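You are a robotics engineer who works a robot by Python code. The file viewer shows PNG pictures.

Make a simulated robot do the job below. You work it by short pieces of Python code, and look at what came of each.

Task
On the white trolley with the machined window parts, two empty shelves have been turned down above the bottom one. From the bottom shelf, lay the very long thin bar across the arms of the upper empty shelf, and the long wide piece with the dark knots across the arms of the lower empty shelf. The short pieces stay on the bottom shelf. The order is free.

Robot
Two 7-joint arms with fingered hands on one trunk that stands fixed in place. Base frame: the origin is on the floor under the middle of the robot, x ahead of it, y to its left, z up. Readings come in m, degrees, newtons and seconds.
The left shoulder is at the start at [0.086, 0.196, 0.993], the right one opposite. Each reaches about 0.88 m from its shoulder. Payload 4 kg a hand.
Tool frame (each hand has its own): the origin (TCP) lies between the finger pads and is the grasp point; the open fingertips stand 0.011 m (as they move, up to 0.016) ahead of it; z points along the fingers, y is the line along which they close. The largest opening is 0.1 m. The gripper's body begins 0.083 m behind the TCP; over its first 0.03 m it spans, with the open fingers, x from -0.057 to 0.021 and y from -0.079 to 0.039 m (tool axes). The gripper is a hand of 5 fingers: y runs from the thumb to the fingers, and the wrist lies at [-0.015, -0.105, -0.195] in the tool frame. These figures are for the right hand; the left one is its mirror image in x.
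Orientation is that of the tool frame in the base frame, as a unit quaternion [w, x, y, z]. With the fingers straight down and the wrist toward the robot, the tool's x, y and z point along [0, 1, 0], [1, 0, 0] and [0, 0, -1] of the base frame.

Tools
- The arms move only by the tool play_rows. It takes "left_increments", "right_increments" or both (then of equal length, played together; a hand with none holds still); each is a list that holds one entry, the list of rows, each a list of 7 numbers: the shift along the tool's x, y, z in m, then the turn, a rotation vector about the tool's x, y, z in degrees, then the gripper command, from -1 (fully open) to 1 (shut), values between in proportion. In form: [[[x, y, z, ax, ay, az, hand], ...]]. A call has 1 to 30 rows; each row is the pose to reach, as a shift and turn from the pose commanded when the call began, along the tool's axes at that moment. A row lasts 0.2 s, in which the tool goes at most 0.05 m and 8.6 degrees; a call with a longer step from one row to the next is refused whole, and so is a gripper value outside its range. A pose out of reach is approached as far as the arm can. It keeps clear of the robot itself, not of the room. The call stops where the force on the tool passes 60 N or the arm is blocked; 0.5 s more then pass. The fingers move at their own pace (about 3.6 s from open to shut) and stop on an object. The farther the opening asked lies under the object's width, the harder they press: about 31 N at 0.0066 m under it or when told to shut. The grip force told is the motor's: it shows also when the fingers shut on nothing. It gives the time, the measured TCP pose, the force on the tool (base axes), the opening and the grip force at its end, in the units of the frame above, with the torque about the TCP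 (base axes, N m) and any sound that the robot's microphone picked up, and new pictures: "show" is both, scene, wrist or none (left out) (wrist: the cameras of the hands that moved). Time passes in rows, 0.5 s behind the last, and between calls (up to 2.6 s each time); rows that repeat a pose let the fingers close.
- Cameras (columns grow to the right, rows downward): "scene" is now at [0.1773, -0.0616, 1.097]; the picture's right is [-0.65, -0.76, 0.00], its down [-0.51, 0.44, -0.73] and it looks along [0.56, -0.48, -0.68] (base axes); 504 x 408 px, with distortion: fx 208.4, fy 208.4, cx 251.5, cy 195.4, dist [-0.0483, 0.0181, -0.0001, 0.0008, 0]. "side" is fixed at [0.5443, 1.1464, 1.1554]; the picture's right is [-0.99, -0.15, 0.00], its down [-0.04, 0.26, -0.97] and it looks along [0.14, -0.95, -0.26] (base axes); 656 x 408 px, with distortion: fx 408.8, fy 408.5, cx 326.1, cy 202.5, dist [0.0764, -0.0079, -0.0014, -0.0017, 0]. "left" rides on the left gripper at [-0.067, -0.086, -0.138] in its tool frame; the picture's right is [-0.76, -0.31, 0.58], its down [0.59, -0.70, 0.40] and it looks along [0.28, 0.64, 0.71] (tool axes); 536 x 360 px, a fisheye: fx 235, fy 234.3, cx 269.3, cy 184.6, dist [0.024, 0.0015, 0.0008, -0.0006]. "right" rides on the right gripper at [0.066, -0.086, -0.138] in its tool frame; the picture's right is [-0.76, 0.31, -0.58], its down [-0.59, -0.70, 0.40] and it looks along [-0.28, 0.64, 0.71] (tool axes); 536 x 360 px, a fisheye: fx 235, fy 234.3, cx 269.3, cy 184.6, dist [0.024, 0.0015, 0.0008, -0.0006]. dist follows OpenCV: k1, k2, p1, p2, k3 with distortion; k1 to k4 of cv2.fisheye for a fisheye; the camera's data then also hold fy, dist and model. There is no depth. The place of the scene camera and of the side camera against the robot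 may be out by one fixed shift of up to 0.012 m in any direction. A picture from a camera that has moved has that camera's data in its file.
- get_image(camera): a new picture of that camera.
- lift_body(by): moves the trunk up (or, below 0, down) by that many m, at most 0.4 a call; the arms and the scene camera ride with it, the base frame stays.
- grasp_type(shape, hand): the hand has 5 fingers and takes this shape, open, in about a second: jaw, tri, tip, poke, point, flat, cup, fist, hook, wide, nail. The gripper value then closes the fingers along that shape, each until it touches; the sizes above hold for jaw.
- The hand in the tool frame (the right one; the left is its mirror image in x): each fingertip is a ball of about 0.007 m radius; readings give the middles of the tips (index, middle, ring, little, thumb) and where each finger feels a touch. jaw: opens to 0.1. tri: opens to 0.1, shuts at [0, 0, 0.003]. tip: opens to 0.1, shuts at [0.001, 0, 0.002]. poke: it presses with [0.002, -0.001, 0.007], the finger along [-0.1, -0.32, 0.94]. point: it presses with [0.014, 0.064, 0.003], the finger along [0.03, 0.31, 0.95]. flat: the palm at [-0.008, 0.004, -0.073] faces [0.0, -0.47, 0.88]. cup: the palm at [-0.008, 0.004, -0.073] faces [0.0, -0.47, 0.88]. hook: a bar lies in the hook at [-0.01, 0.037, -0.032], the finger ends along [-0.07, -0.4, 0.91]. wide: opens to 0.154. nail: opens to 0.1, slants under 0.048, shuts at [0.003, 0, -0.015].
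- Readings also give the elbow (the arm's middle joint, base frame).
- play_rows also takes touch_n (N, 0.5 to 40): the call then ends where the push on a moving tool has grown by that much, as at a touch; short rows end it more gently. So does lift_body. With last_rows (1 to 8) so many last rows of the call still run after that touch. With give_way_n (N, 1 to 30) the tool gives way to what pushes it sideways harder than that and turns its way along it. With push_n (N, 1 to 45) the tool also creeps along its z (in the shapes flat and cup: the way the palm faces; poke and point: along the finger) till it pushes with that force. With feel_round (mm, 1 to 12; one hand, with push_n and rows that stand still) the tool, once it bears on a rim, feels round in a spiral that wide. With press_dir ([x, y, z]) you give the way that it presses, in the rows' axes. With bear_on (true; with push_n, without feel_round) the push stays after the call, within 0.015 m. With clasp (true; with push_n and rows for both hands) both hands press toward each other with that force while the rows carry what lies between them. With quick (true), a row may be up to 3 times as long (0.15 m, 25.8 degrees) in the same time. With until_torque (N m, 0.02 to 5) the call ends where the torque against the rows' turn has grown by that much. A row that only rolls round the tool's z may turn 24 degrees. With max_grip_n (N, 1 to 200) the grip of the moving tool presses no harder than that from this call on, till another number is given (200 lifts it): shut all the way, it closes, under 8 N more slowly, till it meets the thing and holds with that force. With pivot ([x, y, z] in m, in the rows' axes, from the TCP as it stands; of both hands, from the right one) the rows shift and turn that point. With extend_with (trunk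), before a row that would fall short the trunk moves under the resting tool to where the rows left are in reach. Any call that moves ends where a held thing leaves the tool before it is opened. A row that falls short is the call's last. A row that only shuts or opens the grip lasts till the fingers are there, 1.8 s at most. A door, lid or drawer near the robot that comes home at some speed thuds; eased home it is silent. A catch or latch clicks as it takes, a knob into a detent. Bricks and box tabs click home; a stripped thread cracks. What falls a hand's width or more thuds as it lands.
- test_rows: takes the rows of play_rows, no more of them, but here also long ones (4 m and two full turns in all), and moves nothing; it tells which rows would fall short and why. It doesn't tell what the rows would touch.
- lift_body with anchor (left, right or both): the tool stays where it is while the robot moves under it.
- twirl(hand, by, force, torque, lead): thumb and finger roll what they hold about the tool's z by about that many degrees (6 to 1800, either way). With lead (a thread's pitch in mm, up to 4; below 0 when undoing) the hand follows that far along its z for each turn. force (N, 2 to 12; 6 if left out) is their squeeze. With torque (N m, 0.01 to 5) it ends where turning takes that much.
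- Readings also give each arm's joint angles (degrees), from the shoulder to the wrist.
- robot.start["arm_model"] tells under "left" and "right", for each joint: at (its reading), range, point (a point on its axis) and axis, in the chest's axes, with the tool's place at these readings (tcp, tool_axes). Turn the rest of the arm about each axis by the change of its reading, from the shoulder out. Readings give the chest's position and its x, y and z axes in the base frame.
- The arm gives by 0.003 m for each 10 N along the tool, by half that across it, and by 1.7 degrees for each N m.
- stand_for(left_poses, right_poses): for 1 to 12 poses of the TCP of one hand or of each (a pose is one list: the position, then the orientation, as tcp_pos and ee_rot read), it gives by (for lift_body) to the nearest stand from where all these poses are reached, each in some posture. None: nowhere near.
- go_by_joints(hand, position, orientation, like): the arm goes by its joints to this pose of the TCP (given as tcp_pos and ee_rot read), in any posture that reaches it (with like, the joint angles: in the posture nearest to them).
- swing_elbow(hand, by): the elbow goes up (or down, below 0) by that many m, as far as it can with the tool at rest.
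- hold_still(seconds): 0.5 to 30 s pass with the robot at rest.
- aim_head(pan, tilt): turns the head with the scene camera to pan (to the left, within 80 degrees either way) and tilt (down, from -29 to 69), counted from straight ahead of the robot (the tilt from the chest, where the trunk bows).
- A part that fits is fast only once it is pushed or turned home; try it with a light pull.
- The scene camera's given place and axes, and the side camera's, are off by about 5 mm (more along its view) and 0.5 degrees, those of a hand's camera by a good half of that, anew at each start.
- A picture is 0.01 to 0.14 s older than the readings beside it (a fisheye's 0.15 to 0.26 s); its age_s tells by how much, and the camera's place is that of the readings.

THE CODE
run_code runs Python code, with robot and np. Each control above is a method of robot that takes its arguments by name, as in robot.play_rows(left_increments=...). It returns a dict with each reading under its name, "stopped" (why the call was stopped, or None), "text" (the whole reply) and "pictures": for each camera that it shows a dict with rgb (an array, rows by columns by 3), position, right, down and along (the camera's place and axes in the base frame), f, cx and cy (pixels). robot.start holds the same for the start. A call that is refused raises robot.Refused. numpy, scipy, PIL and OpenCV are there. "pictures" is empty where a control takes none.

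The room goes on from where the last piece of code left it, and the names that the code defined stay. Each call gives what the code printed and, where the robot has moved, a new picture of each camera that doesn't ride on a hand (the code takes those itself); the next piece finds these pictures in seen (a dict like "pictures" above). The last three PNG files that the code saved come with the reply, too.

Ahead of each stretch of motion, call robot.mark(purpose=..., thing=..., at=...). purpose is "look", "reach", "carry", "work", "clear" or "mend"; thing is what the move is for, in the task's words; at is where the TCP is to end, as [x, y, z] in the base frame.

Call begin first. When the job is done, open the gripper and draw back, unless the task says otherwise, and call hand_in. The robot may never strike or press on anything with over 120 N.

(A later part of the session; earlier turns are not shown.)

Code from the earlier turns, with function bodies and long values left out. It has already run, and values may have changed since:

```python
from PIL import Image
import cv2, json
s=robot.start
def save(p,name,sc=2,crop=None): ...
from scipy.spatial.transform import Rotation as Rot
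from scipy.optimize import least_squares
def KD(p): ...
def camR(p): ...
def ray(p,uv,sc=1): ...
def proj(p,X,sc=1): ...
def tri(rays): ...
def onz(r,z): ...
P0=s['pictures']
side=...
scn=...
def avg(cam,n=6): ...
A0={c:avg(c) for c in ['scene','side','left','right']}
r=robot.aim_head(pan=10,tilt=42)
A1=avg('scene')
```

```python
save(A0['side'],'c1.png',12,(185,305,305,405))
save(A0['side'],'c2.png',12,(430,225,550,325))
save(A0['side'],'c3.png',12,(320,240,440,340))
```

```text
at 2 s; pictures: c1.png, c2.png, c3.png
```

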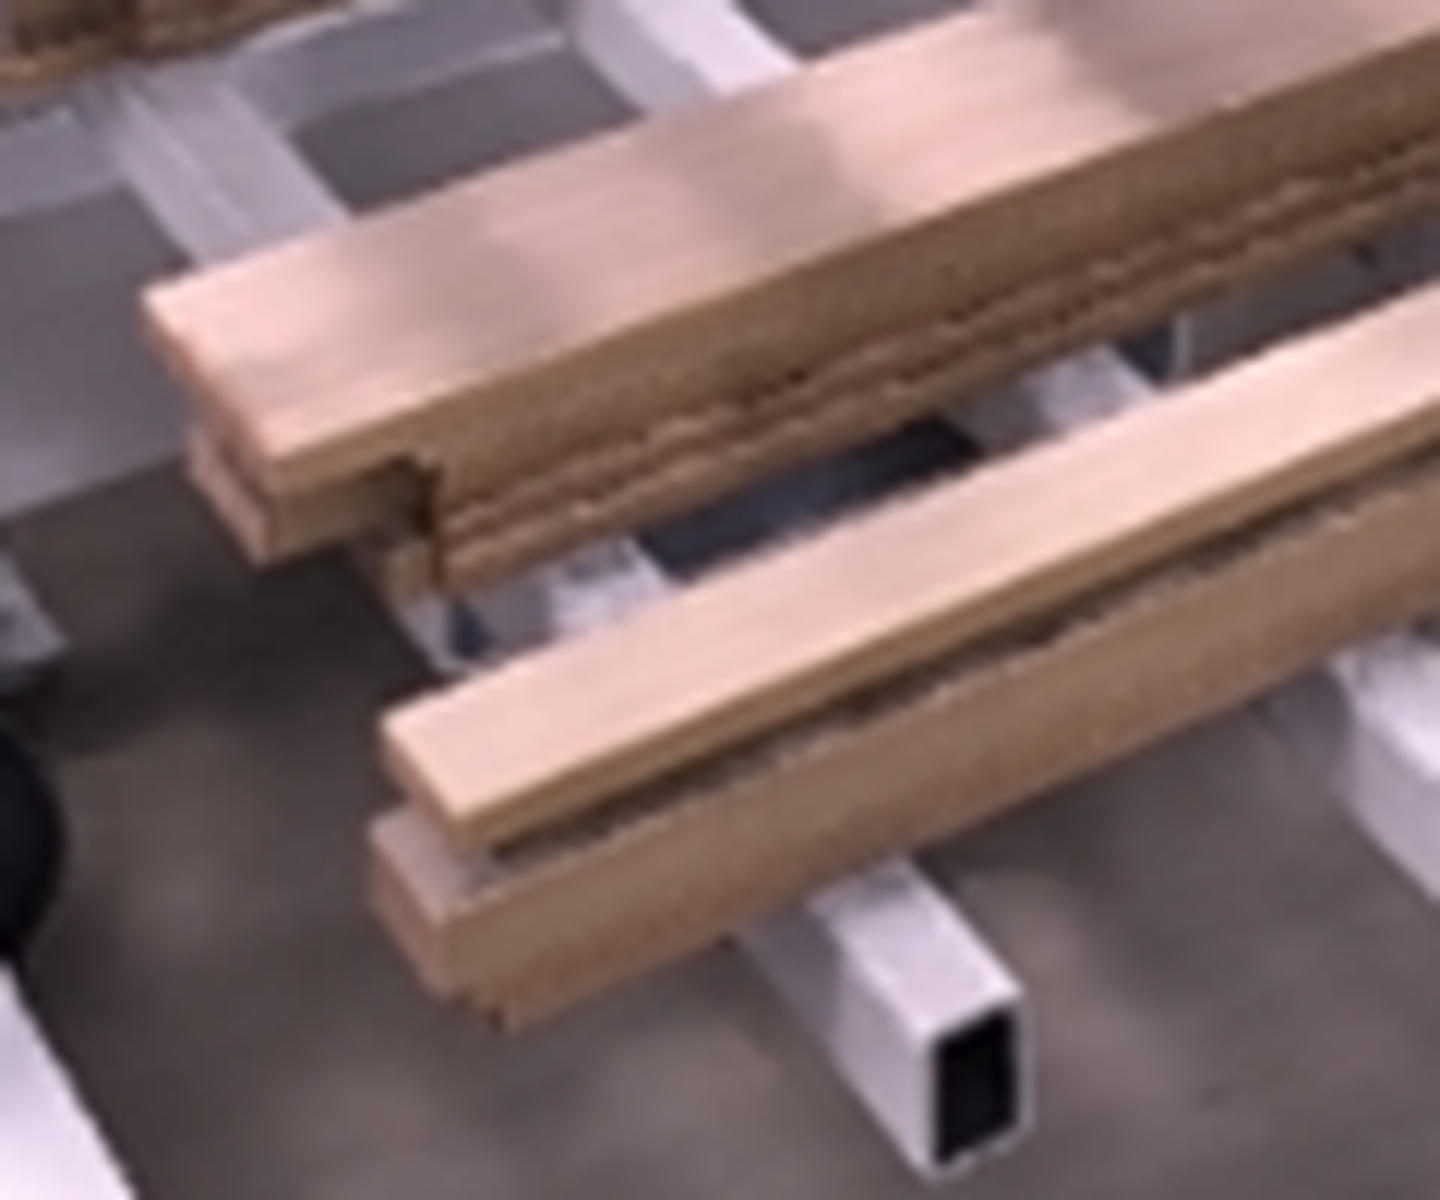

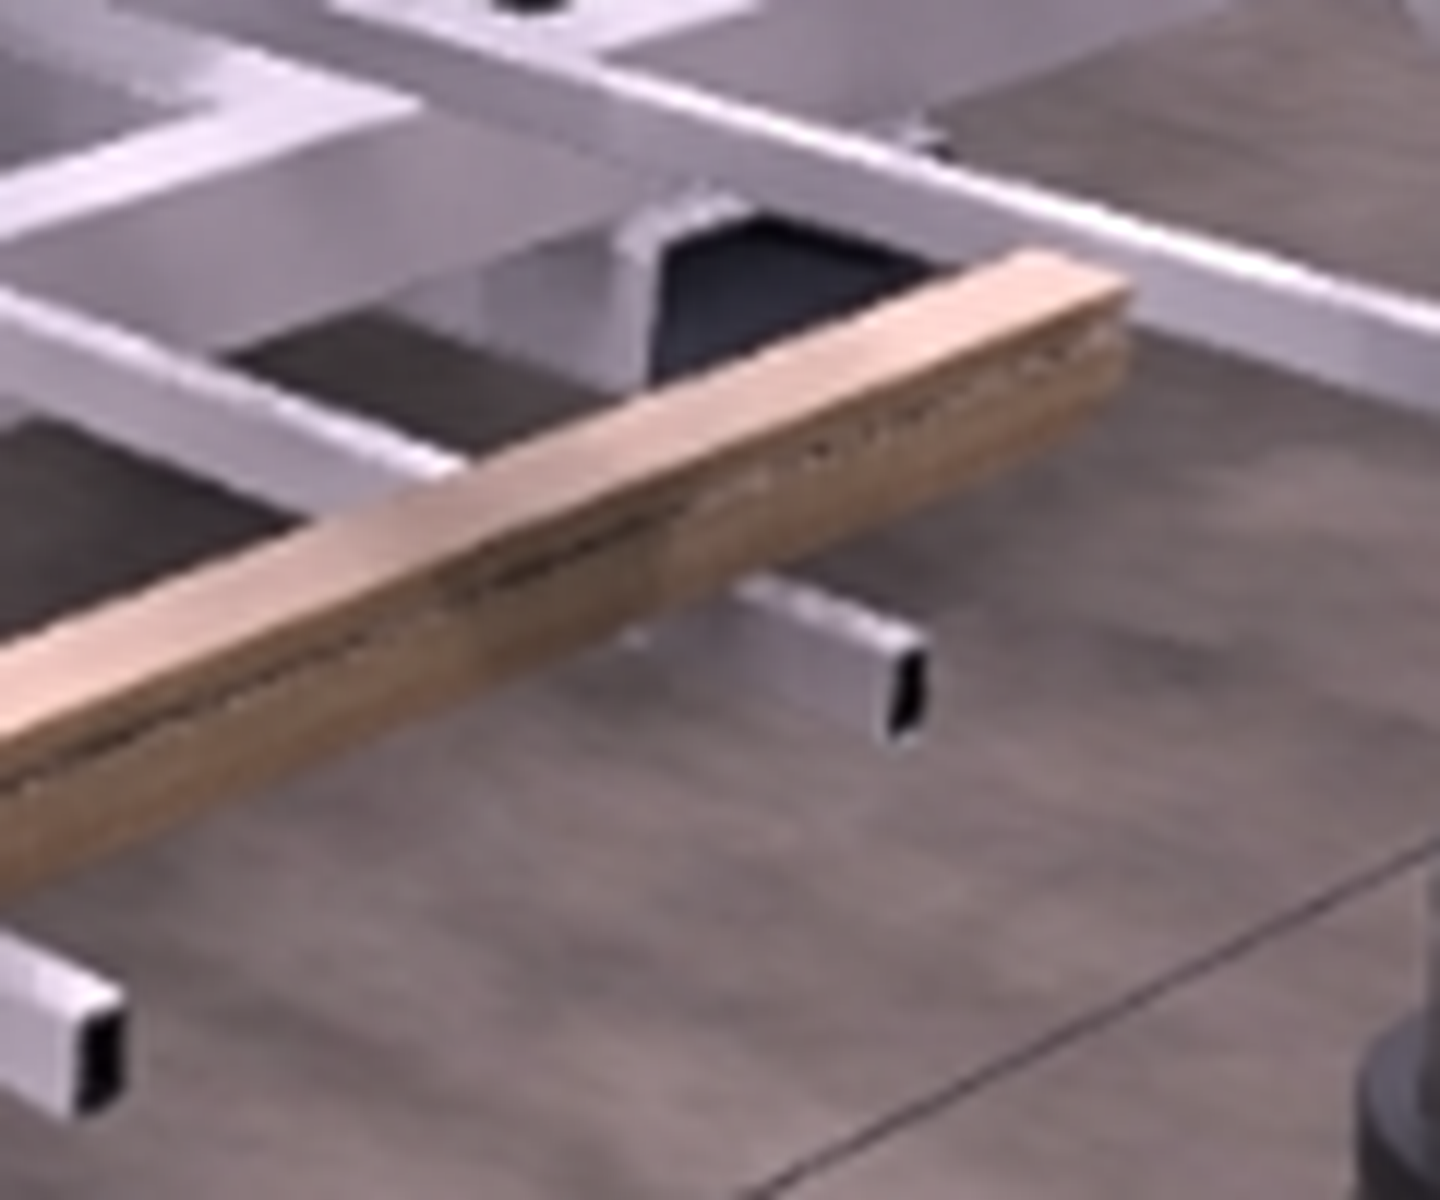

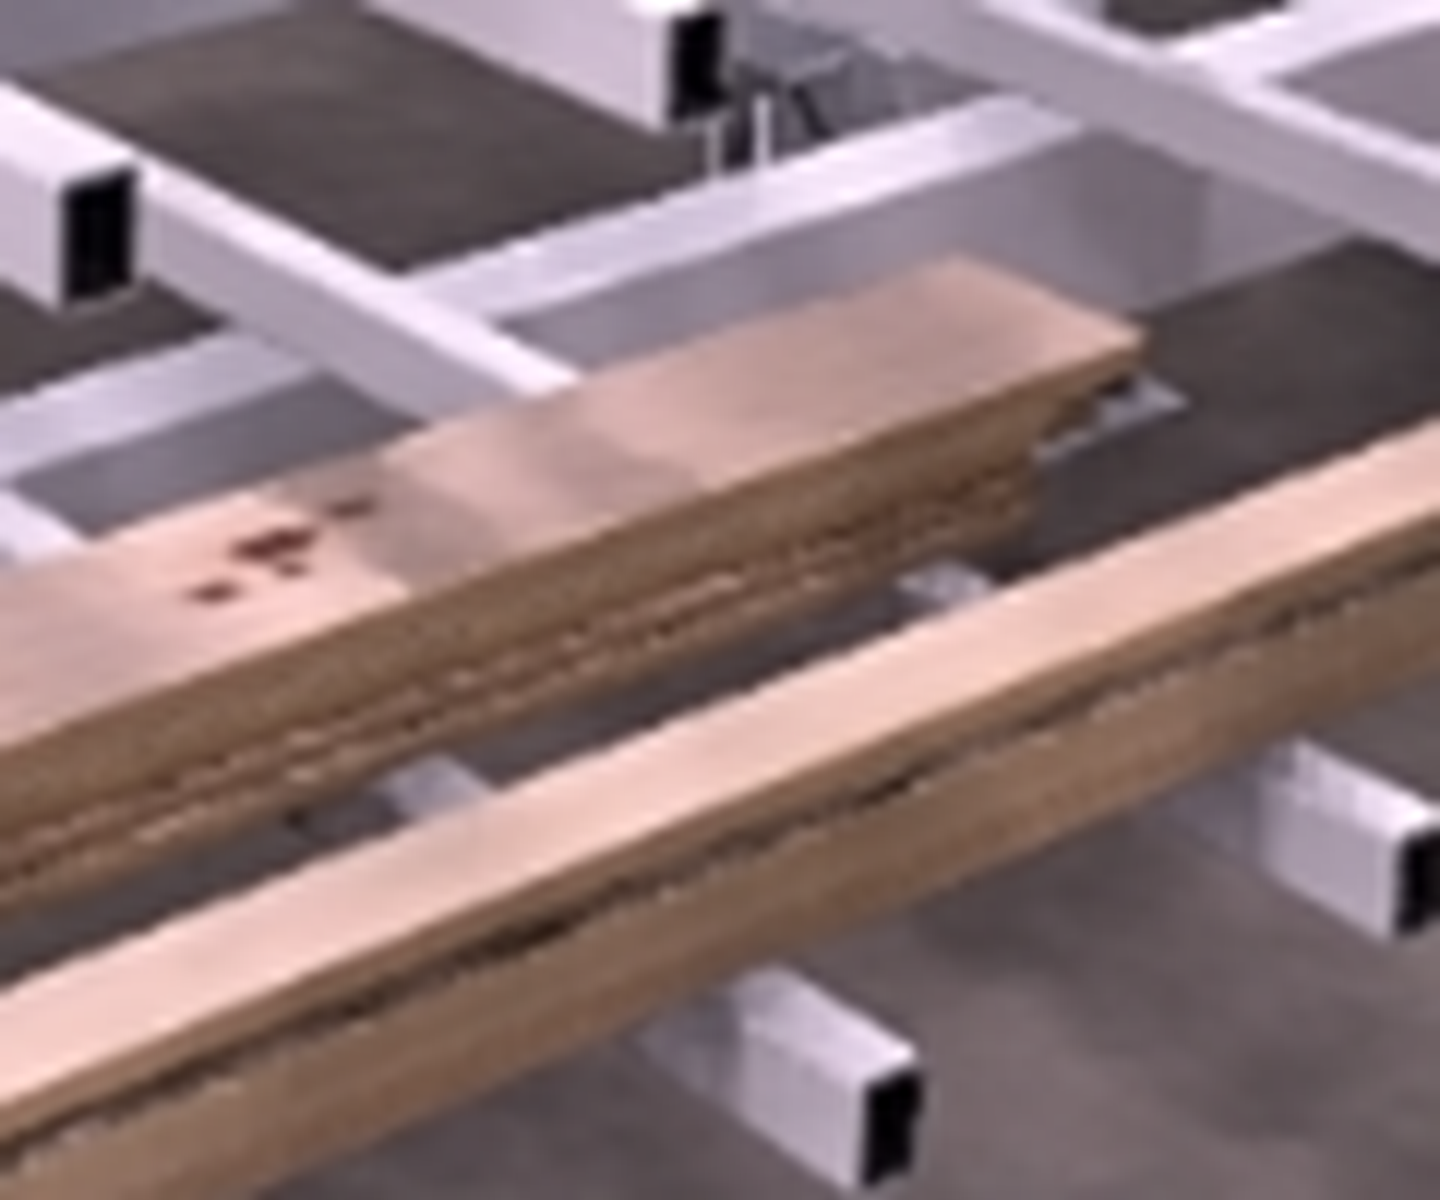

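```python
def px(uv,sc,off=(0,0)): return (np.array(uv,float)+.5)/sc-.5+np.array(off)
views={'side':(A0['side'],'side'),'s0':(A0['scene'],'scene'),'s1':(A1,'scene'),'l0':(A0['left'],'left'),'r0':(A0['right'],'right')}
obs=[]
for k,v in side.items():
    if k[0]!='W': obs.append(('side',k,px(v,2.5)))
for k,v in scn.items(): obs.append(('s0',k,px(v,3)))
s1={'U1':(512,163),'U2':(558,181),'U3':(605,198),'U4':(662,219),'U5':(793,269),'U6':(1043,366),'M1':(502,368),'M2':(536,409),'M3':(574,447),'M4':(618,491),'M5':(710,583),'M6':(863,739),
'B2':(525,576),'B3':(554,621),'B4':(589,675),'B5':(658,779),'B6':(765,937),'knot':(802,643),'Wfr':(1028,822),'Wnr':(977,866),'Lnl':(523,502),'Lfl':(542,497),'pU5':(1305,157),'pU4':(1162,143),'pM6':(1333,417)}
for k,v in s1.items(): obs.append(('s1',k,px(v,3)))
for k,v in {'Wfl':(143,292),'Wnl':(272,464),'Lfl':(381,720),'Lnl':(458,816)}.items(): obs.append(('side',k,px(v,12,(185,305))))
for k,v in {'Lfr':(1038,248),'Lnr':(1135,280)}.items(): obs.append(('side',k,px(v,12,(430,225))))
for k,v in {'Wfr':(958,253),'Wnr':(1145,333)}.items(): obs.append(('side',k,px(v,12,(320,240))))
for k,v in {'U5':(1190,692),'U6':(1565,746),'U4':(897,640),'Wfr':(1495,742),'Wnr':(1484,815),'Wnl':(867,692),'Lnl':(829,781),'Lfl':(837,757)}.items(): obs.append(('l0',k,px(v,3)))
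for k,v in {'Wfr':(336,772),'Wnr':(271,783)}.items(): obs.append(('r0',k,px(v,3)))
# edge points on top edges
eobs=[('s0','Lf',px((5,884),3)),('s0','Lf',px((600,930),3)),('s0','Lf',px((1180,968),3)),('s0','Ln',px((5,932),3)),('s0','Ln',px((600,983),3)),('s0','Ln',px((1100,1015),3)),
('s1','Lf',px((1145,1222),3)),('s1','Ln',px((1070,1222),3)),('s0','Wf',px((10,710),3)),('s0','Wn',px((10,776),3))]
def tool_pose(r,h):
    q=r[h+'_ee_rot']; return np.array(r[h+'_tcp_pos']),Rot.from_quat([q[1],q[2],q[3],q[0]]).as_matrix()
pl,Rl=tool_pose(s,'left'); pr,Rr=tool_pose(s,'right')
fixed={'lth':pl+Rl@np.array(s['left_fingertips'][4]),'rth':pr+Rr@np.array(s['right_fingertips'][4])}
print(proj(A0['side'],list(fixed.values()),2.5))
names=['th']+['b%d'%i for i in range(1,9)]+['aU','aM','aB','zU','zM','zB','pa','pz','La','Lb','Lyaw','Lw','Ll','Lz','Wa','Wb','Wyaw','Ww','Wl','Wz','ka','kb']
x0=[-0.776,0.99,0.85,0.74,0.64,0.477,0.297,-0.043,-0.39,0.387,0.317,0.247,0.992,0.767,0.542,0.72,0.018,0.32,0.35,0,0.04,1.1,0.61,0.43,0.56,0,0.07,0.7,0.61,0.44,0.5]
cams=['side','scene','left','right']
def TR(th): return np.array([[np.cos(th),-np.sin(th),0],[np.sin(th),np.cos(th),0],[0,0,1]])
def mpt(m,k):
    if k=='knot': return np.array([m['ka'],m['kb'],m['Wz']])
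    if k[0]=='p': return np.array([m['a'+k[1]]+m['pa'],m['b'+k[2]],m['z'+k[1]]+m['pz']])
    if k[0] in 'UMB': return np.array([m['a'+k[0]],m['b'+k[1]],m['z'+k[0]]])
    o=k[0]; d=np.array([(1 if k[1]=='f' else -1)*m[o+'w']/2,(1 if k[2]=='l' else -1)*m[o+'l']/2,0])
    return np.array([m[o+'a'],m[o+'b'],m[o+'z']])+TR(m[o+'yaw'])@d
def corr(p,e):
    R=camR(p); q=dict(p); q['position']=p['position']+R@e[:3]; R2=R@Rot.from_rotvec(e[3:]).as_matrix()
    q['right'],q['down'],q['along']=R2.T; return q
def unpack(x):
    m=dict(zip(names,x)); E={c:x[len(names)+6*i:len(names)+6*i+6] for i,c in enumerate(cams)}; sh=x[-3:]; return m,E,sh
def fix(p,c,E,sh):
    q=corr(p,E[c])
    if c in('side','scene'): q['position']=q['position']+sh
    return q
def res(x):
    m,E,sh=unpack(x); T=TR(m['th']); V={k:fix(p,c,E,sh) for k,(p,c) in views.items()}; out=[]
    for v,k,uv in obs:
        X=fixed[k] if k in fixed else T@mpt(m,k)
        out+=list((proj(V[v],X)[0]-uv)/(1.0 if k[0]=='p' else 0.5))
    for v,k,uv in eobs:
        o,d=ray(V[v],uv); a=T@mpt(m,k+'l'); b=T@mpt(m,k+'r'); n=np.cross(a-o,b-o); n/=np.linalg.norm(n); out.append(n@d*V[v]['f']/0.5)
    for c in cams:
        k=1 if c in('side','scene') else .6
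        out+=list(E[c][:3]/(0.004*k))+list(E[c][3:]/(0.006*k))
    out+=list(sh/0.005)
    return np.array(out)
sol=least_squares(res,np.r_[x0,np.zeros(27)],loss='soft_l1')
m,E,sh=unpack(sol.x); T=TR(m['th'])
cov=np.linalg.inv(sol.jac.T@sol.jac)
print({k:(round(v,4),round(cov[i,i]**.5,4)) for i,(k,v) in enumerate(m.items())}); print(E,sh); print(np.std(sol.fun),np.abs(sol.fun).max())
save(A0['side'],'c1.png',12,(320,0,440,100))
```

```text
[[ 976.8555  192.7309]
 [1062.5502  185.9614]]
{'th': (np.float64(-0.7827), np.float64(0.0028)), 'b1': (np.float64(0.994), np.float64(0.0034)), 'b2': (np.float64(0.8529), np.float64(0.0031)), 'b3': (np.float64(0.7432), np.float64(0.0029)), 'b4': (np.float64(0.6379), np.float64(0.0026)), 'b5': (np.float64(0.4717), np.float64(0.0024)), 'b6': (np.float64(0.2913), np.float64(0.0023)), 'b7': (np.float64(-0.0535), np.float64(0.0029)), 'b8': (np.float64(-0.4195), np.float64(0.0045)), 'aU': (np.float64(0.3857), np.float64(0.0025)), 'aM': (np.float64(0.3142), np.float64(0.0026)), 'aB': (np.float64(0.242), np.float64(0.0027)), 'zU': (np.float64(0.9933), np.float64(0.0028)), 'zM': (np.float64(0.7665), np.float64(0.0032)), 'zB': (np.float64(0.5399), np.float64(0.0038)), 'pa': (np.float64(0.734), np.float64(0.0035)), 'pz': (np.float64(0.015), np.float64(0.0011)), 'La': (np.float64(0.2991), np.float64(0.0027)), 'Lb': (np.float64(0.3435), np.float64(0.0031)), 'Lyaw': (np.float64(0.0057), np.float64(0.0014)), 'Lw': (np.float64(0.0323), np.float64(0.0011)), 'Ll': (np.float64(1.1679), np.float64(0.0056)), 'Lz': (np.float64(0.6033), np.float64(0.0037)), 'Wa': (np.float64(0.4324), np.float64(0.0028)), 'Wb': (np.float64(0.5667), np.float64(0.0026)), 'Wyaw': (np.float64(0.0008), np.float64(0.0023)), 'Ww': (np.float64(0.0671), np.float64(0.001)), 'Wl': (np.float64(0.697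), np.float64(0.0028)), 'Wz': (np.float64(0.6038), np.float64(0.0037)), 'ka': (np.float64(0.4372), np.float64(0.0028)), 'kb': (np.float64(0.4907), np.float64(0.0026))}
{'side': array([-0.0012,  0.0004,  0.0022,  0.0004, -0.0021, -0.0027]), 'scene': array([ 0.0012, -0.0017, -0.0015, -0.0008,  0.009 , -0.0039]), 'left': array([-0.0002,  0.0008,  0.0003,  0.002 , -0.0001, -0.0047]), 'right': array([ 0.0012, -0.0004,  0.0012,  0.0011,  0.0033, -0.0001])} [-0.009   0.0008  0.0021]
0.5939154164645147 2.2240543703841524
at 2 s; pictures: c1.png
```

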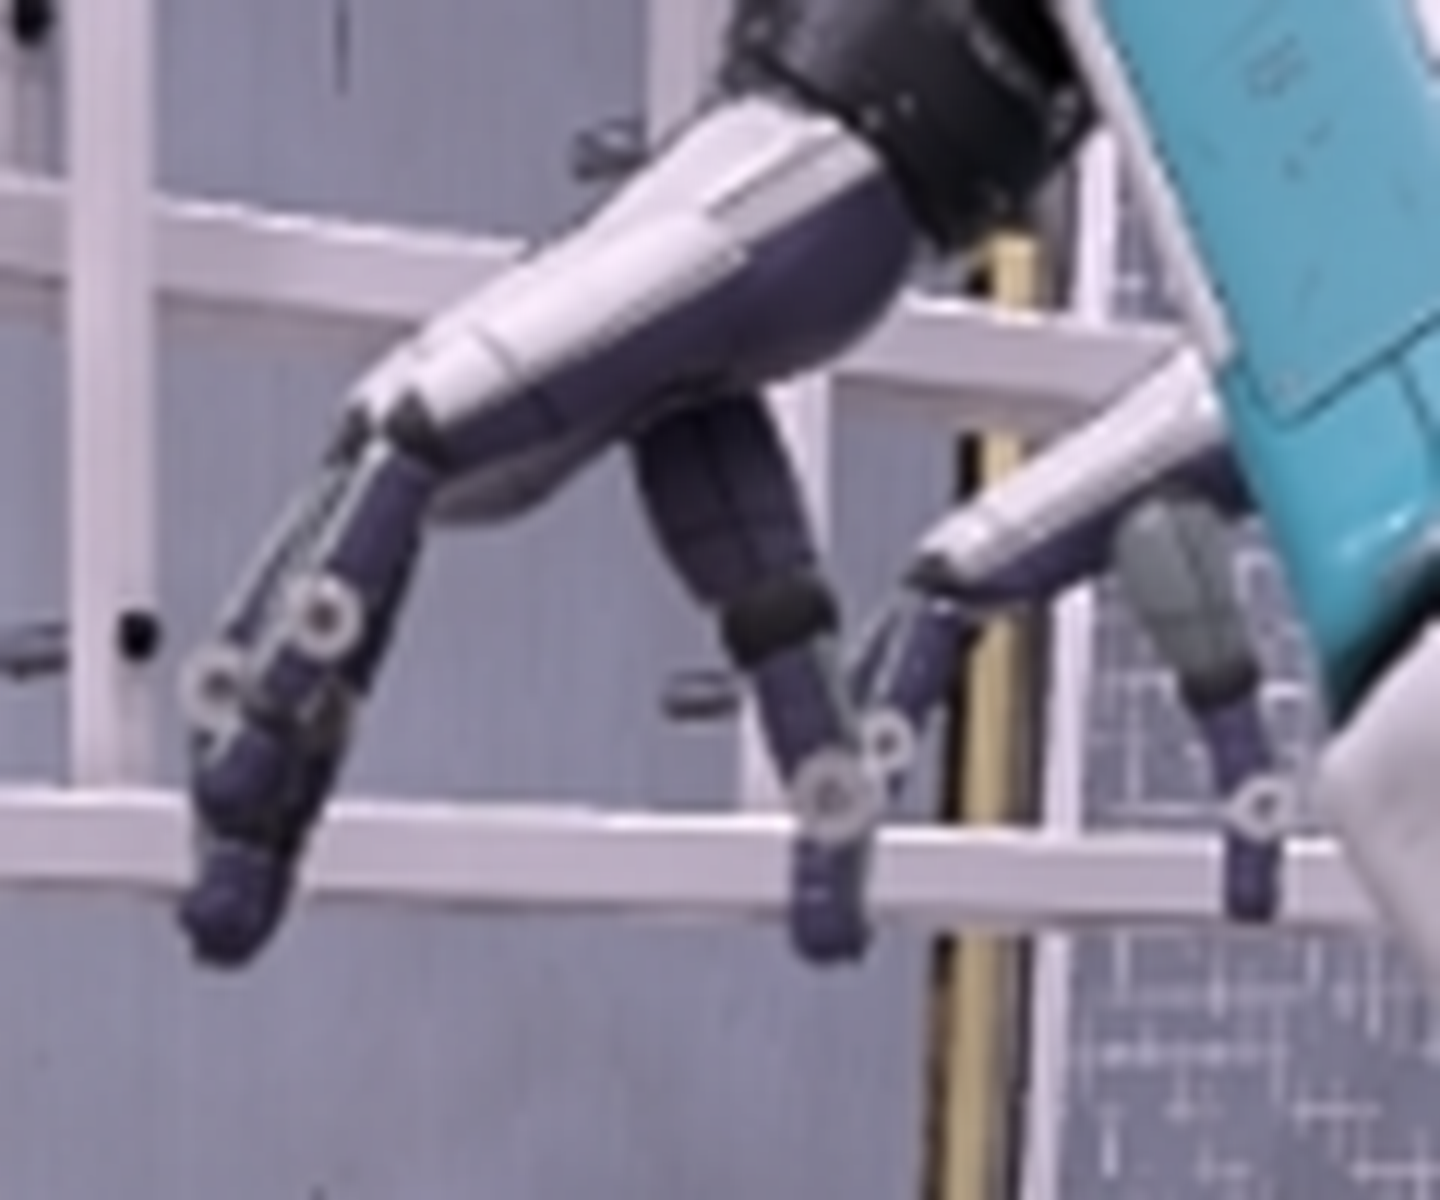

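```python
obs.append(('side','lth',px((829,933),12,(320,0)))); obs.append(('side','rth',px((1252,897),12,(320,0))))
sol=least_squares(res,sol.x,loss='soft_l1'); m,E,sh=unpack(sol.x); T=TR(m['th'])
print({k:round(float(v),4) for k,v in m.items()},sh)
from scipy.interpolate import PchipInterpolator
from scipy.spatial.transform import Slerp
RD=np.array([[0,1,0],[1,0,0],[0,0,-1.]]).T
def Rtop(tilt=0,yaw=0): return T@TR(np.radians(yaw))@Rot.from_rotvec([0,-np.radians(tilt),0]).as_matrix()@RD
def quat(R):
    q=Rot.from_matrix(R).as_quat(); return [float(q[3]),*map(float,q[:3])]
def W(p): return T@np.array(p,float)
def g_of(w): return float(np.clip(1-2*w/0.1,-1,1))
def make_path(p0,R0,g0,wps,v=0.035,w=6.5,ease=True):
    # wps: list of (trolley position, R, grip); smooth path through them
    P=[T.T@p0]+[np.array(x[0],float) for x in wps]; Rs=[R0]+[x[1] for x in wps]; G=[g0]+[x[2] for x in wps]
    t=[0]
    for i in range(1,len(P)):
        t.append(t[-1]+max(np.linalg.norm(P[i]-P[i-1])/v,np.degrees(Rot.from_matrix(Rs[i-1].T@Rs[i]).magnitude())/w,0.3))
    f=PchipInterpolator(t,np.array(P)); sl=Slerp(t,Rot.from_matrix(np.array(Rs)))
    n=int(np.ceil(t[-1]))+(2 if ease else 0); sp=np.ones(n)
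    if ease and n>=4: sp[0]=sp[-1]=1/3; sp[1]=sp[-2]=2/3
    ts=np.minimum(np.cumsum(sp)/sp.sum()*t[-1],t[-1])
    return [(W(f(u)),sl(u).as_matrix(),float(np.interp(u,t,G))) for u in ts]
def to_rows(path,p0,R0):
    return [[*map(float,R0.T@(p-p0)),*map(float,np.degrees(Rot.from_matrix(R0.T@R).as_rotvec())),g] for p,R,g in path]
def brief(r):
    p,R=tool_pose(r,'left')
    print('t',r['t'],'stopped',r['stopped']); print(' tcp(trolley)',T.T@p,'rot vs top',np.degrees(Rot.from_matrix(T.T@R@RD.T).as_rotvec()))
    print(' F',T.T@np.array(r['left_force']),'M',T.T@np.array(r['left_torque']),'open',r['left_opening'],'grip',r['left_grip_force'])
    print(' q',r['left_joint angles'],'elbow',T.T@np.array(r['left_elbow']),'R elbow',T.T@np.array(r['right_elbow']),'chest',r['chest position'])
    for k in r:
        if k not in s and k!='pictures': print(' ',k,r[k])
cmd=[*tool_pose(r,'left'),-1.0]
La,Lb=m['La'],m['Lb']-0.007
RL=Rtop(0,np.degrees(m['Lyaw']))
path=make_path(*cmd,[((0.25,0.51,1.06),Rtop(0,28),g_of(.09)),((0.215,0.42,0.82),Rtop(0,5),g_of(.075)),((0.24,0.36,0.69),RL,g_of(.075)),((0.285,Lb+0.002,0.635),RL,g_of(.075))])
print(len(path))
t=robot.test_rows(left_increments=[to_rows(path,*cmd[:2])]); print(t)
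```

```text
{'th': -0.7825, 'b1': 0.9944, 'b2': 0.8532, 'b3': 0.7435, 'b4': 0.6382, 'b5': 0.472, 'b6': 0.2915, 'b7': -0.0534, 'b8': -0.4194, 'aU': 0.3861, 'aM': 0.3147, 'aB': 0.2424, 'zU': 0.9923, 'zM': 0.7654, 'zB': 0.5388, 'pa': 0.7342, 'pz': 0.0149, 'La': 0.2994, 'Lb': 0.3438, 'Lyaw': 0.0057, 'Lw': 0.0323, 'Ll': 1.168, 'Lz': 0.6022, 'Wa': 0.4329, 'Wb': 0.567, 'Wyaw': 0.0008, 'Ww': 0.0672, 'Wl': 0.6972, 'Wz': 0.6026, 'ka': 0.4376, 'kb': 0.491} [-0.0086  0.0007  0.0015]
21
{'stopped': None, 'text': 'every row is in reach\nleft fingertips at the last pose, as now bent (base frame): [[0.477, -0.004, 0.636], [0.49, 0.007, 0.632], [0.503, 0.018, 0.636], [0.51, 0.032, 0.657], [0.4, 0.079, 0.633]]', 'every row is in reach': '', 'left fingertips at the last pose, as now bent (base frame)': [[0.477, -0.004, 0.636], [0.49, 0.007, 0.632], [0.503, 0.018, 0.636], [0.51, 0.032, 0.657], [0.4, 0.079, 0.633]], 'pictures': {}}
at 2 s; pictures: scene, side
```

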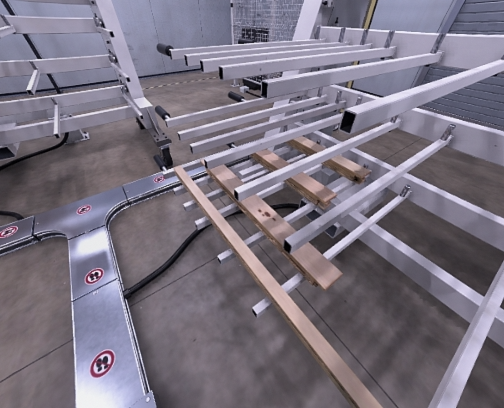

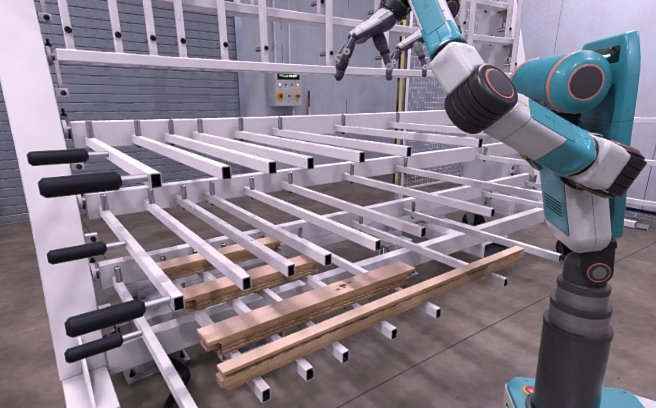

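```python
log=[]
def play(path,**kw):
    global cmd,r
    r=robot.play_rows(left_increments=[to_rows(path,*cmd[:2])],**kw)
    log.append(r)
    if r['stopped']: cmd=[*tool_pose(r,'left'),path[-1][2]]
    else: cmd=list(path[-1])
    brief(r); return r
robot.mark(purpose="reach",thing="the very long thin bar",at=W((La,Lb,0.574)).tolist())
play(path)
B={c:avg(c,4) for c in ['scene','side','left']}
save(B['scene'],'c1.png',3); save(B['side'],'c2.png',5,(300,130,620,380)); save(B['left'],'c3.png',3)
```

```text
t 6.3 stopped None
 tcp(trolley) [0.2861 0.3383 0.6357] rot vs top [0.    0.    0.631]
 F [ 0.8481 -0.1439  0.4   ] M [ 0.0141 -0.      0.03  ] open 0.0726 grip 0.0
 q [67.5, 47.7, -83.1, 128.7, 35.7, -60.1, 42.2] elbow [-0.0944  0.5088  0.8503] R elbow [ 0.5047 -0.1319  1.1484] chest [0.0677, 0.0001, 0.9978]
  left joints allow a turn about the tool's z of [220.0, -70.0]
at 6 s; pictures: scene, side, c1.png, c2.png, c3.png
```

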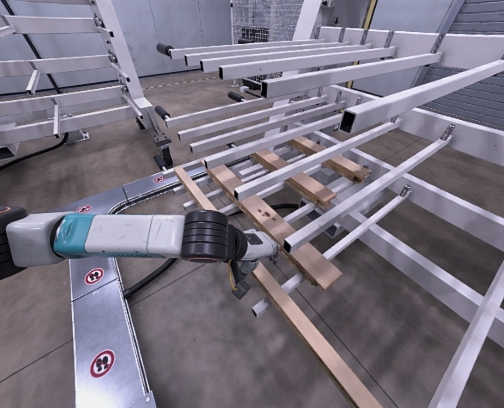

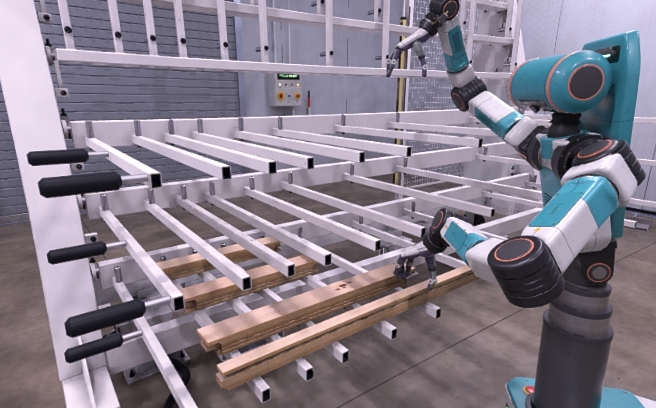

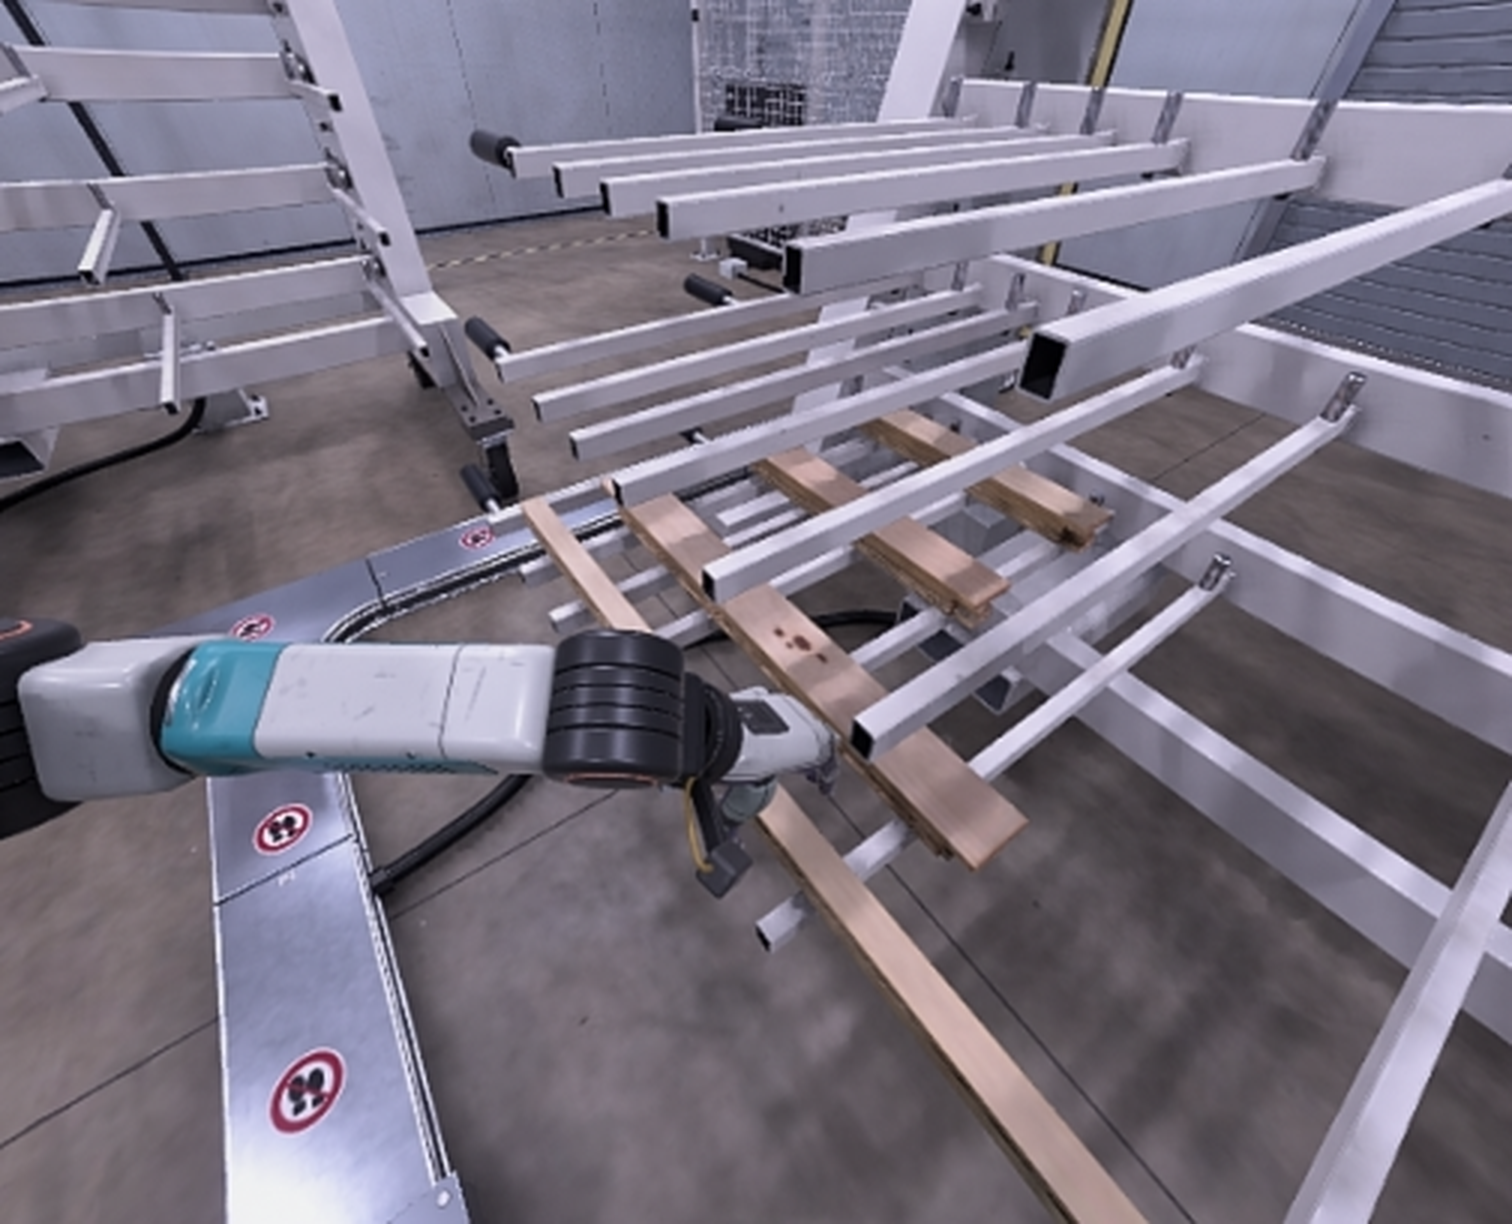

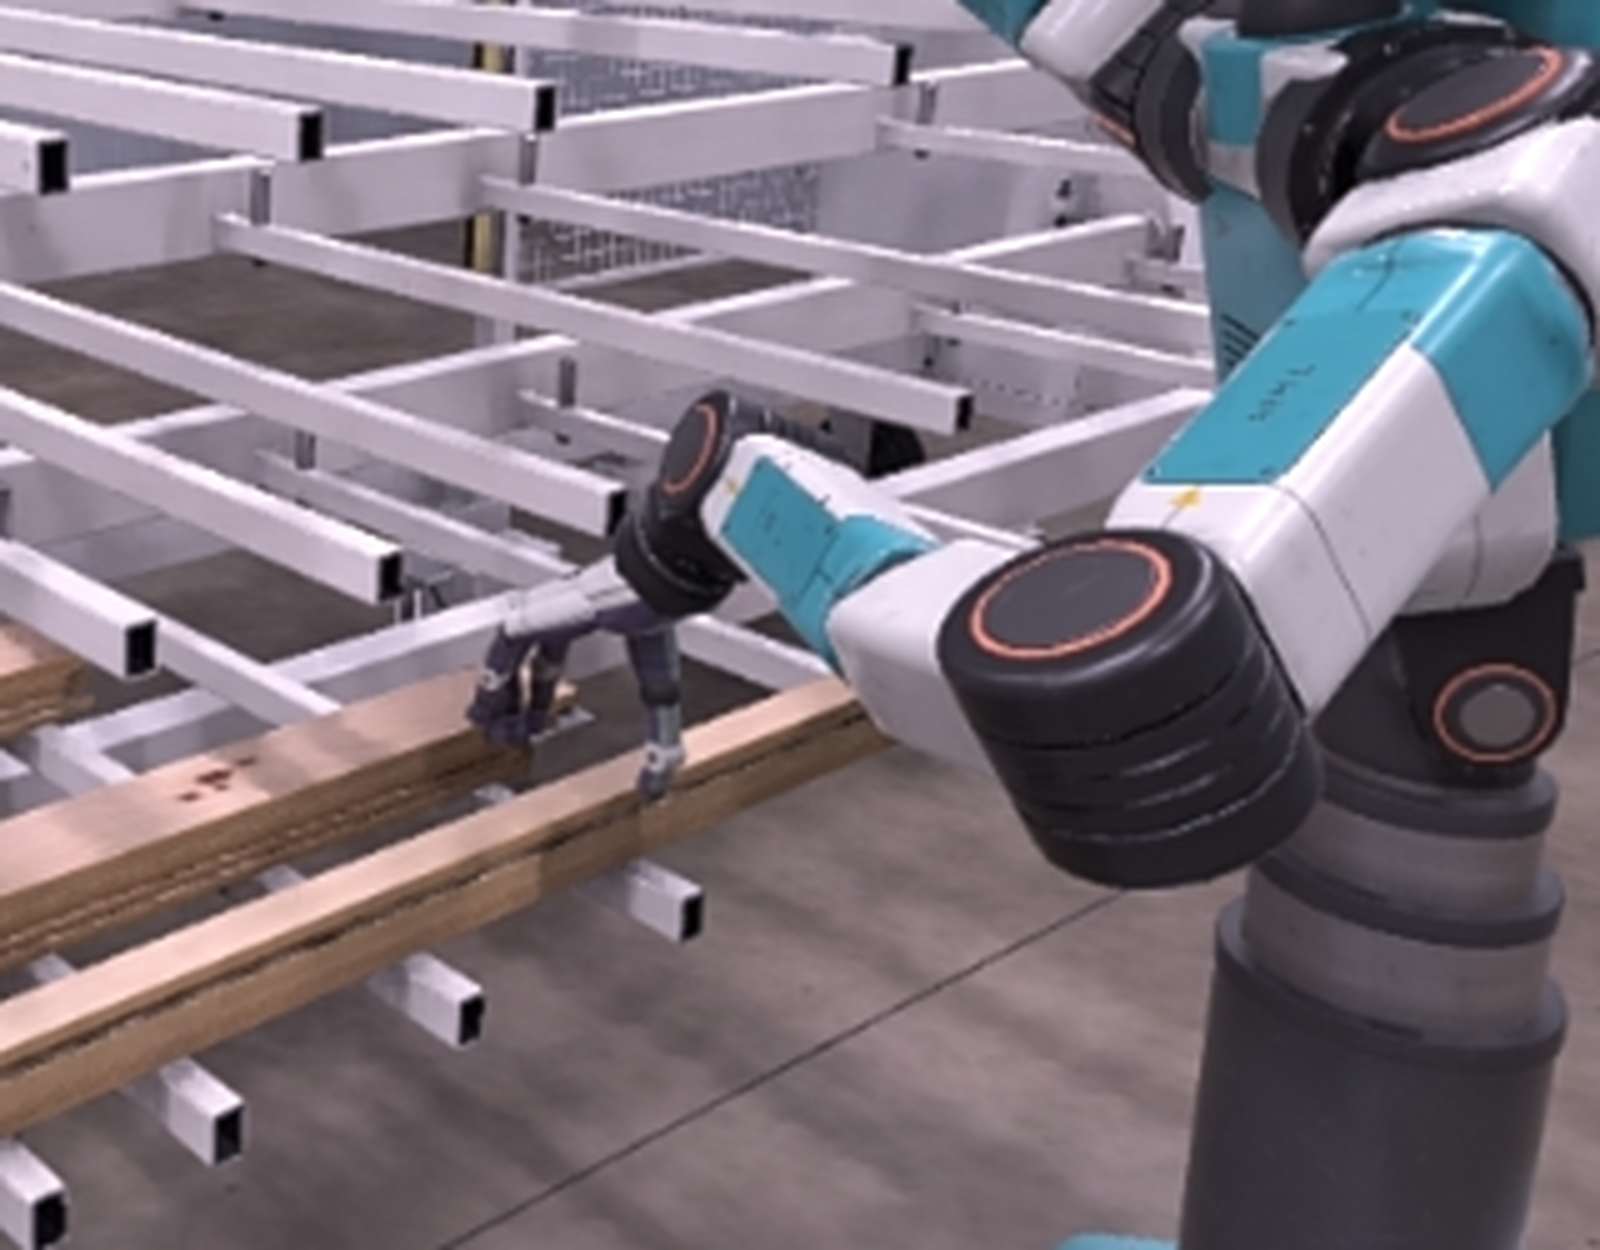

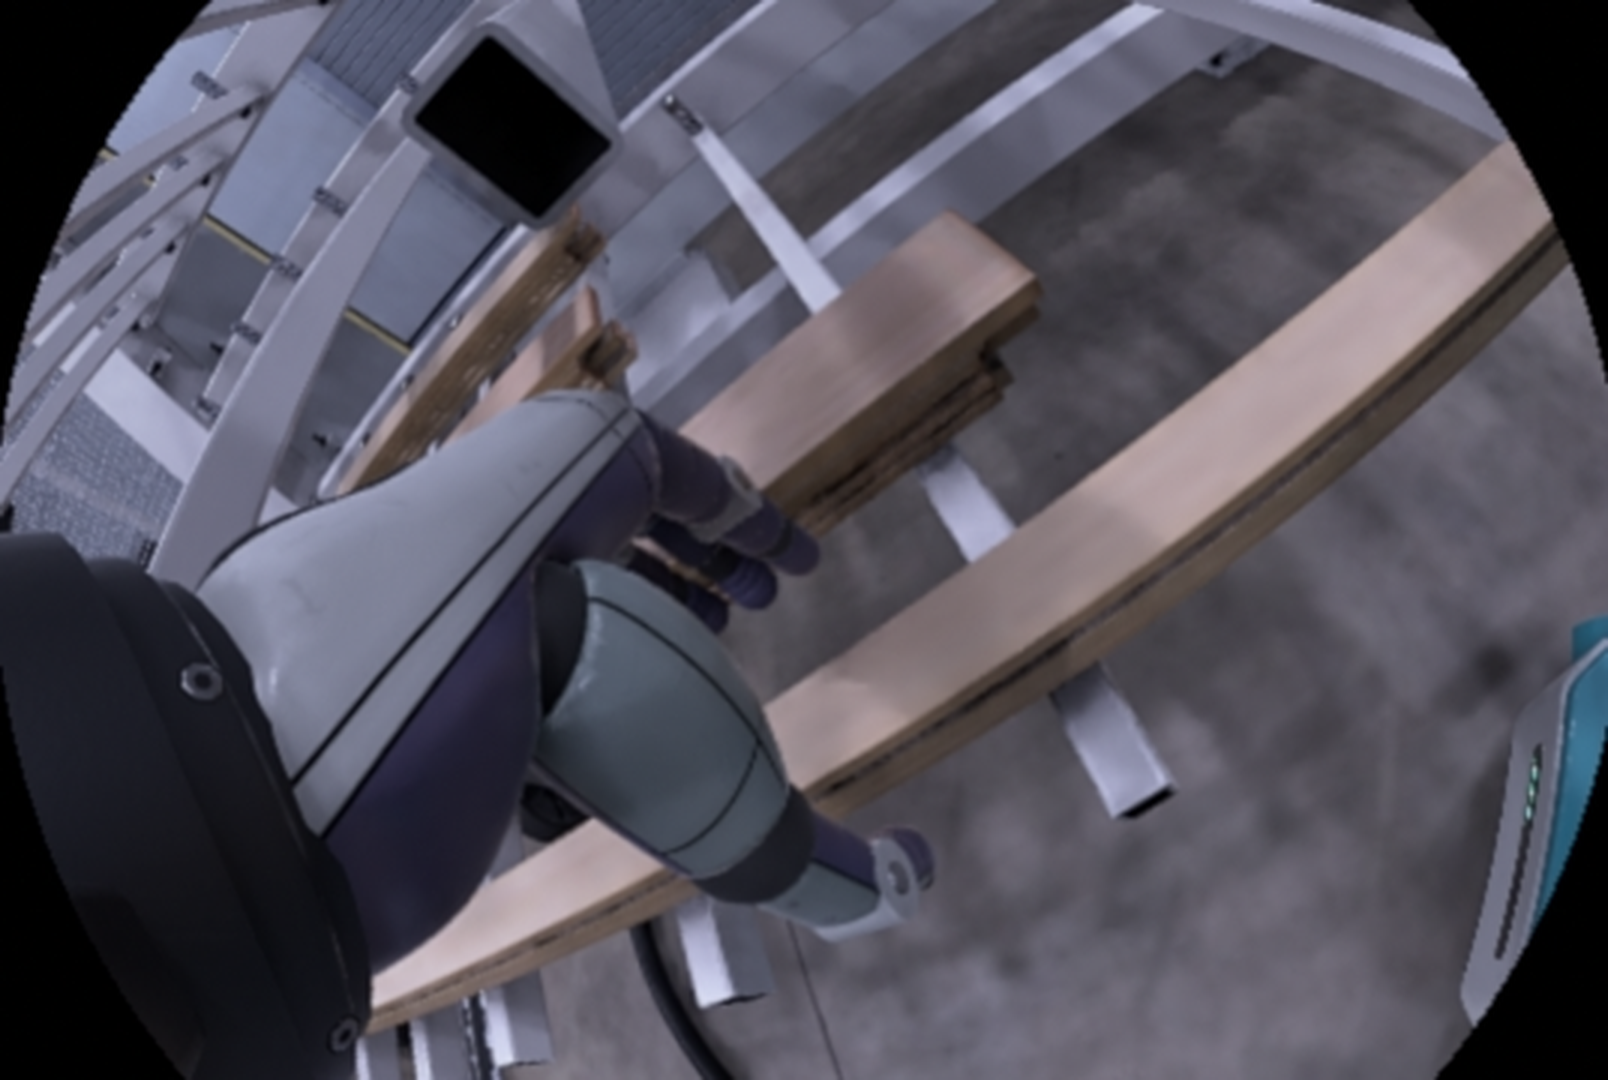

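```python
views['l1']=(B['left'],'left')
p,R=tool_pose(r,'left'); ft=np.array(r['left_fingertips'])
fixed['lth1']=p+R@ft[4]; fixed['lix1']=p+R@ft[0]; fixed['lmd1']=p+R@ft[1]
for k,v in {'M6':(511,128),'B6':(1146,803),'Wfr':(945,210),'Wnr':(1039,277),'lth1':(905,857),'lix1':(799,553),'lmd1':(755,588)}.items(): obs.append(('l1',k,px(v,3)))
obs.append(('side','lth1',px((653,786),5,(300,130))))
for k,v in [('Lf',(770,706)),('Lf',(1100,466)),('Lf',(1480,166)),('Ln',(810,783)),('Ln',(1100,597)),('Ln',(1500,258)),('Lf',(400,957)),('Wf',(700,415)),('Wn',(770,484))]: eobs.append(('l1',k,px(v,3)))
sol=least_squares(res,sol.x,loss='soft_l1'); m,E,sh=unpack(sol.x); T=TR(m['th'])
print({k:round(float(v),4) for k,v in m.items()},sh,E['left'],np.abs(sol.fun).max())
def box_edges(c,h,yaw=0):
    import itertools
    V=[np.array(c)+TR(yaw)@(np.array(sg)*h) for sg in itertools.product([-1,1],repeat=3)]
    return [(V[i],V[j]) for i in range(8) for j in range(i) if bin(i^j).count('1')==1]
def piece(o,pos=None,yaw=None):
    c=pos if pos is not None else (m[o+'a'],m[o+'b'],m[o+'z']-0.024)
    return box_edges(c,np.array([m[o+'w']/2,m[o+'l']/2,0.024]),m[o+'yaw'] if yaw is None else yaw)
def arms():
    e=[]
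    for l in 'UMB':
        for i in range(1,9): e+=box_edges((m['a'+l]+0.37,m['b%d'%i],m['z'+l]),np.array([0.37,0.01,0.015]))
    return e
def overlay(p,c,name,sets,sc=3,crop=None):
    q=fix(p,c,E,sh); im=cv2.resize(np.asarray(p['rgb'],np.uint8),None,fx=sc,fy=sc,interpolation=cv2.INTER_CUBIC)
    for edges,col in sets:
        for a,b in edges:
            u=proj(q,np.linspace(a,b,40)@T.T,sc); u=u[np.isfinite(u).all(1)&(np.abs(u)<9000).all(1)]
            if len(u)>1: cv2.polylines(im,[np.round(u).astype(np.int32)],False,col,1,cv2.LINE_AA)
    if crop: im=im[int(crop[1]*sc):int(crop[3]*sc),int(crop[0]*sc):int(crop[2]*sc)]
    Image.fromarray(im).save(name)
overlay(B['left'],'left','c1.png',[(arms(),(0,255,0)),(piece('L')+piece('W'),(255,0,0))])
overlay(A0['side'],'side','c2.png',[(arms(),(0,255,0)),(piece('L')+piece('W'),(255,0,0))],4,(150,130,560,408))
```

```text
{'th': -0.7837, 'b1': 0.9981, 'b2': 0.8568, 'b3': 0.7469, 'b4': 0.6414, 'b5': 0.4748, 'b6': 0.2945, 'b7': -0.0509, 'b8': -0.4174, 'aU': 0.3845, 'aM': 0.3132, 'aB': 0.2409, 'zU': 0.9914, 'zM': 0.7637, 'zB': 0.5373, 'pa': 0.7353, 'pz': 0.0155, 'La': 0.298, 'Lb': 0.3467, 'Lyaw': 0.0068, 'Lw': 0.0316, 'Ll': 1.1703, 'Lz': 0.6014, 'Wa': 0.4312, 'Wb': 0.5701, 'Wyaw': 0.0008, 'Ww': 0.0684, 'Wl': 0.6988, 'Wz': 0.6017, 'ka': 0.4362, 'kb': 0.4938} [-0.0081  0.0034  0.0005] [-0.0015  0.0012 -0.0011  0.0035 -0.0017 -0.002 ] 8.522531678104635
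at 6 s; pictures: c1.png, c2.png
```

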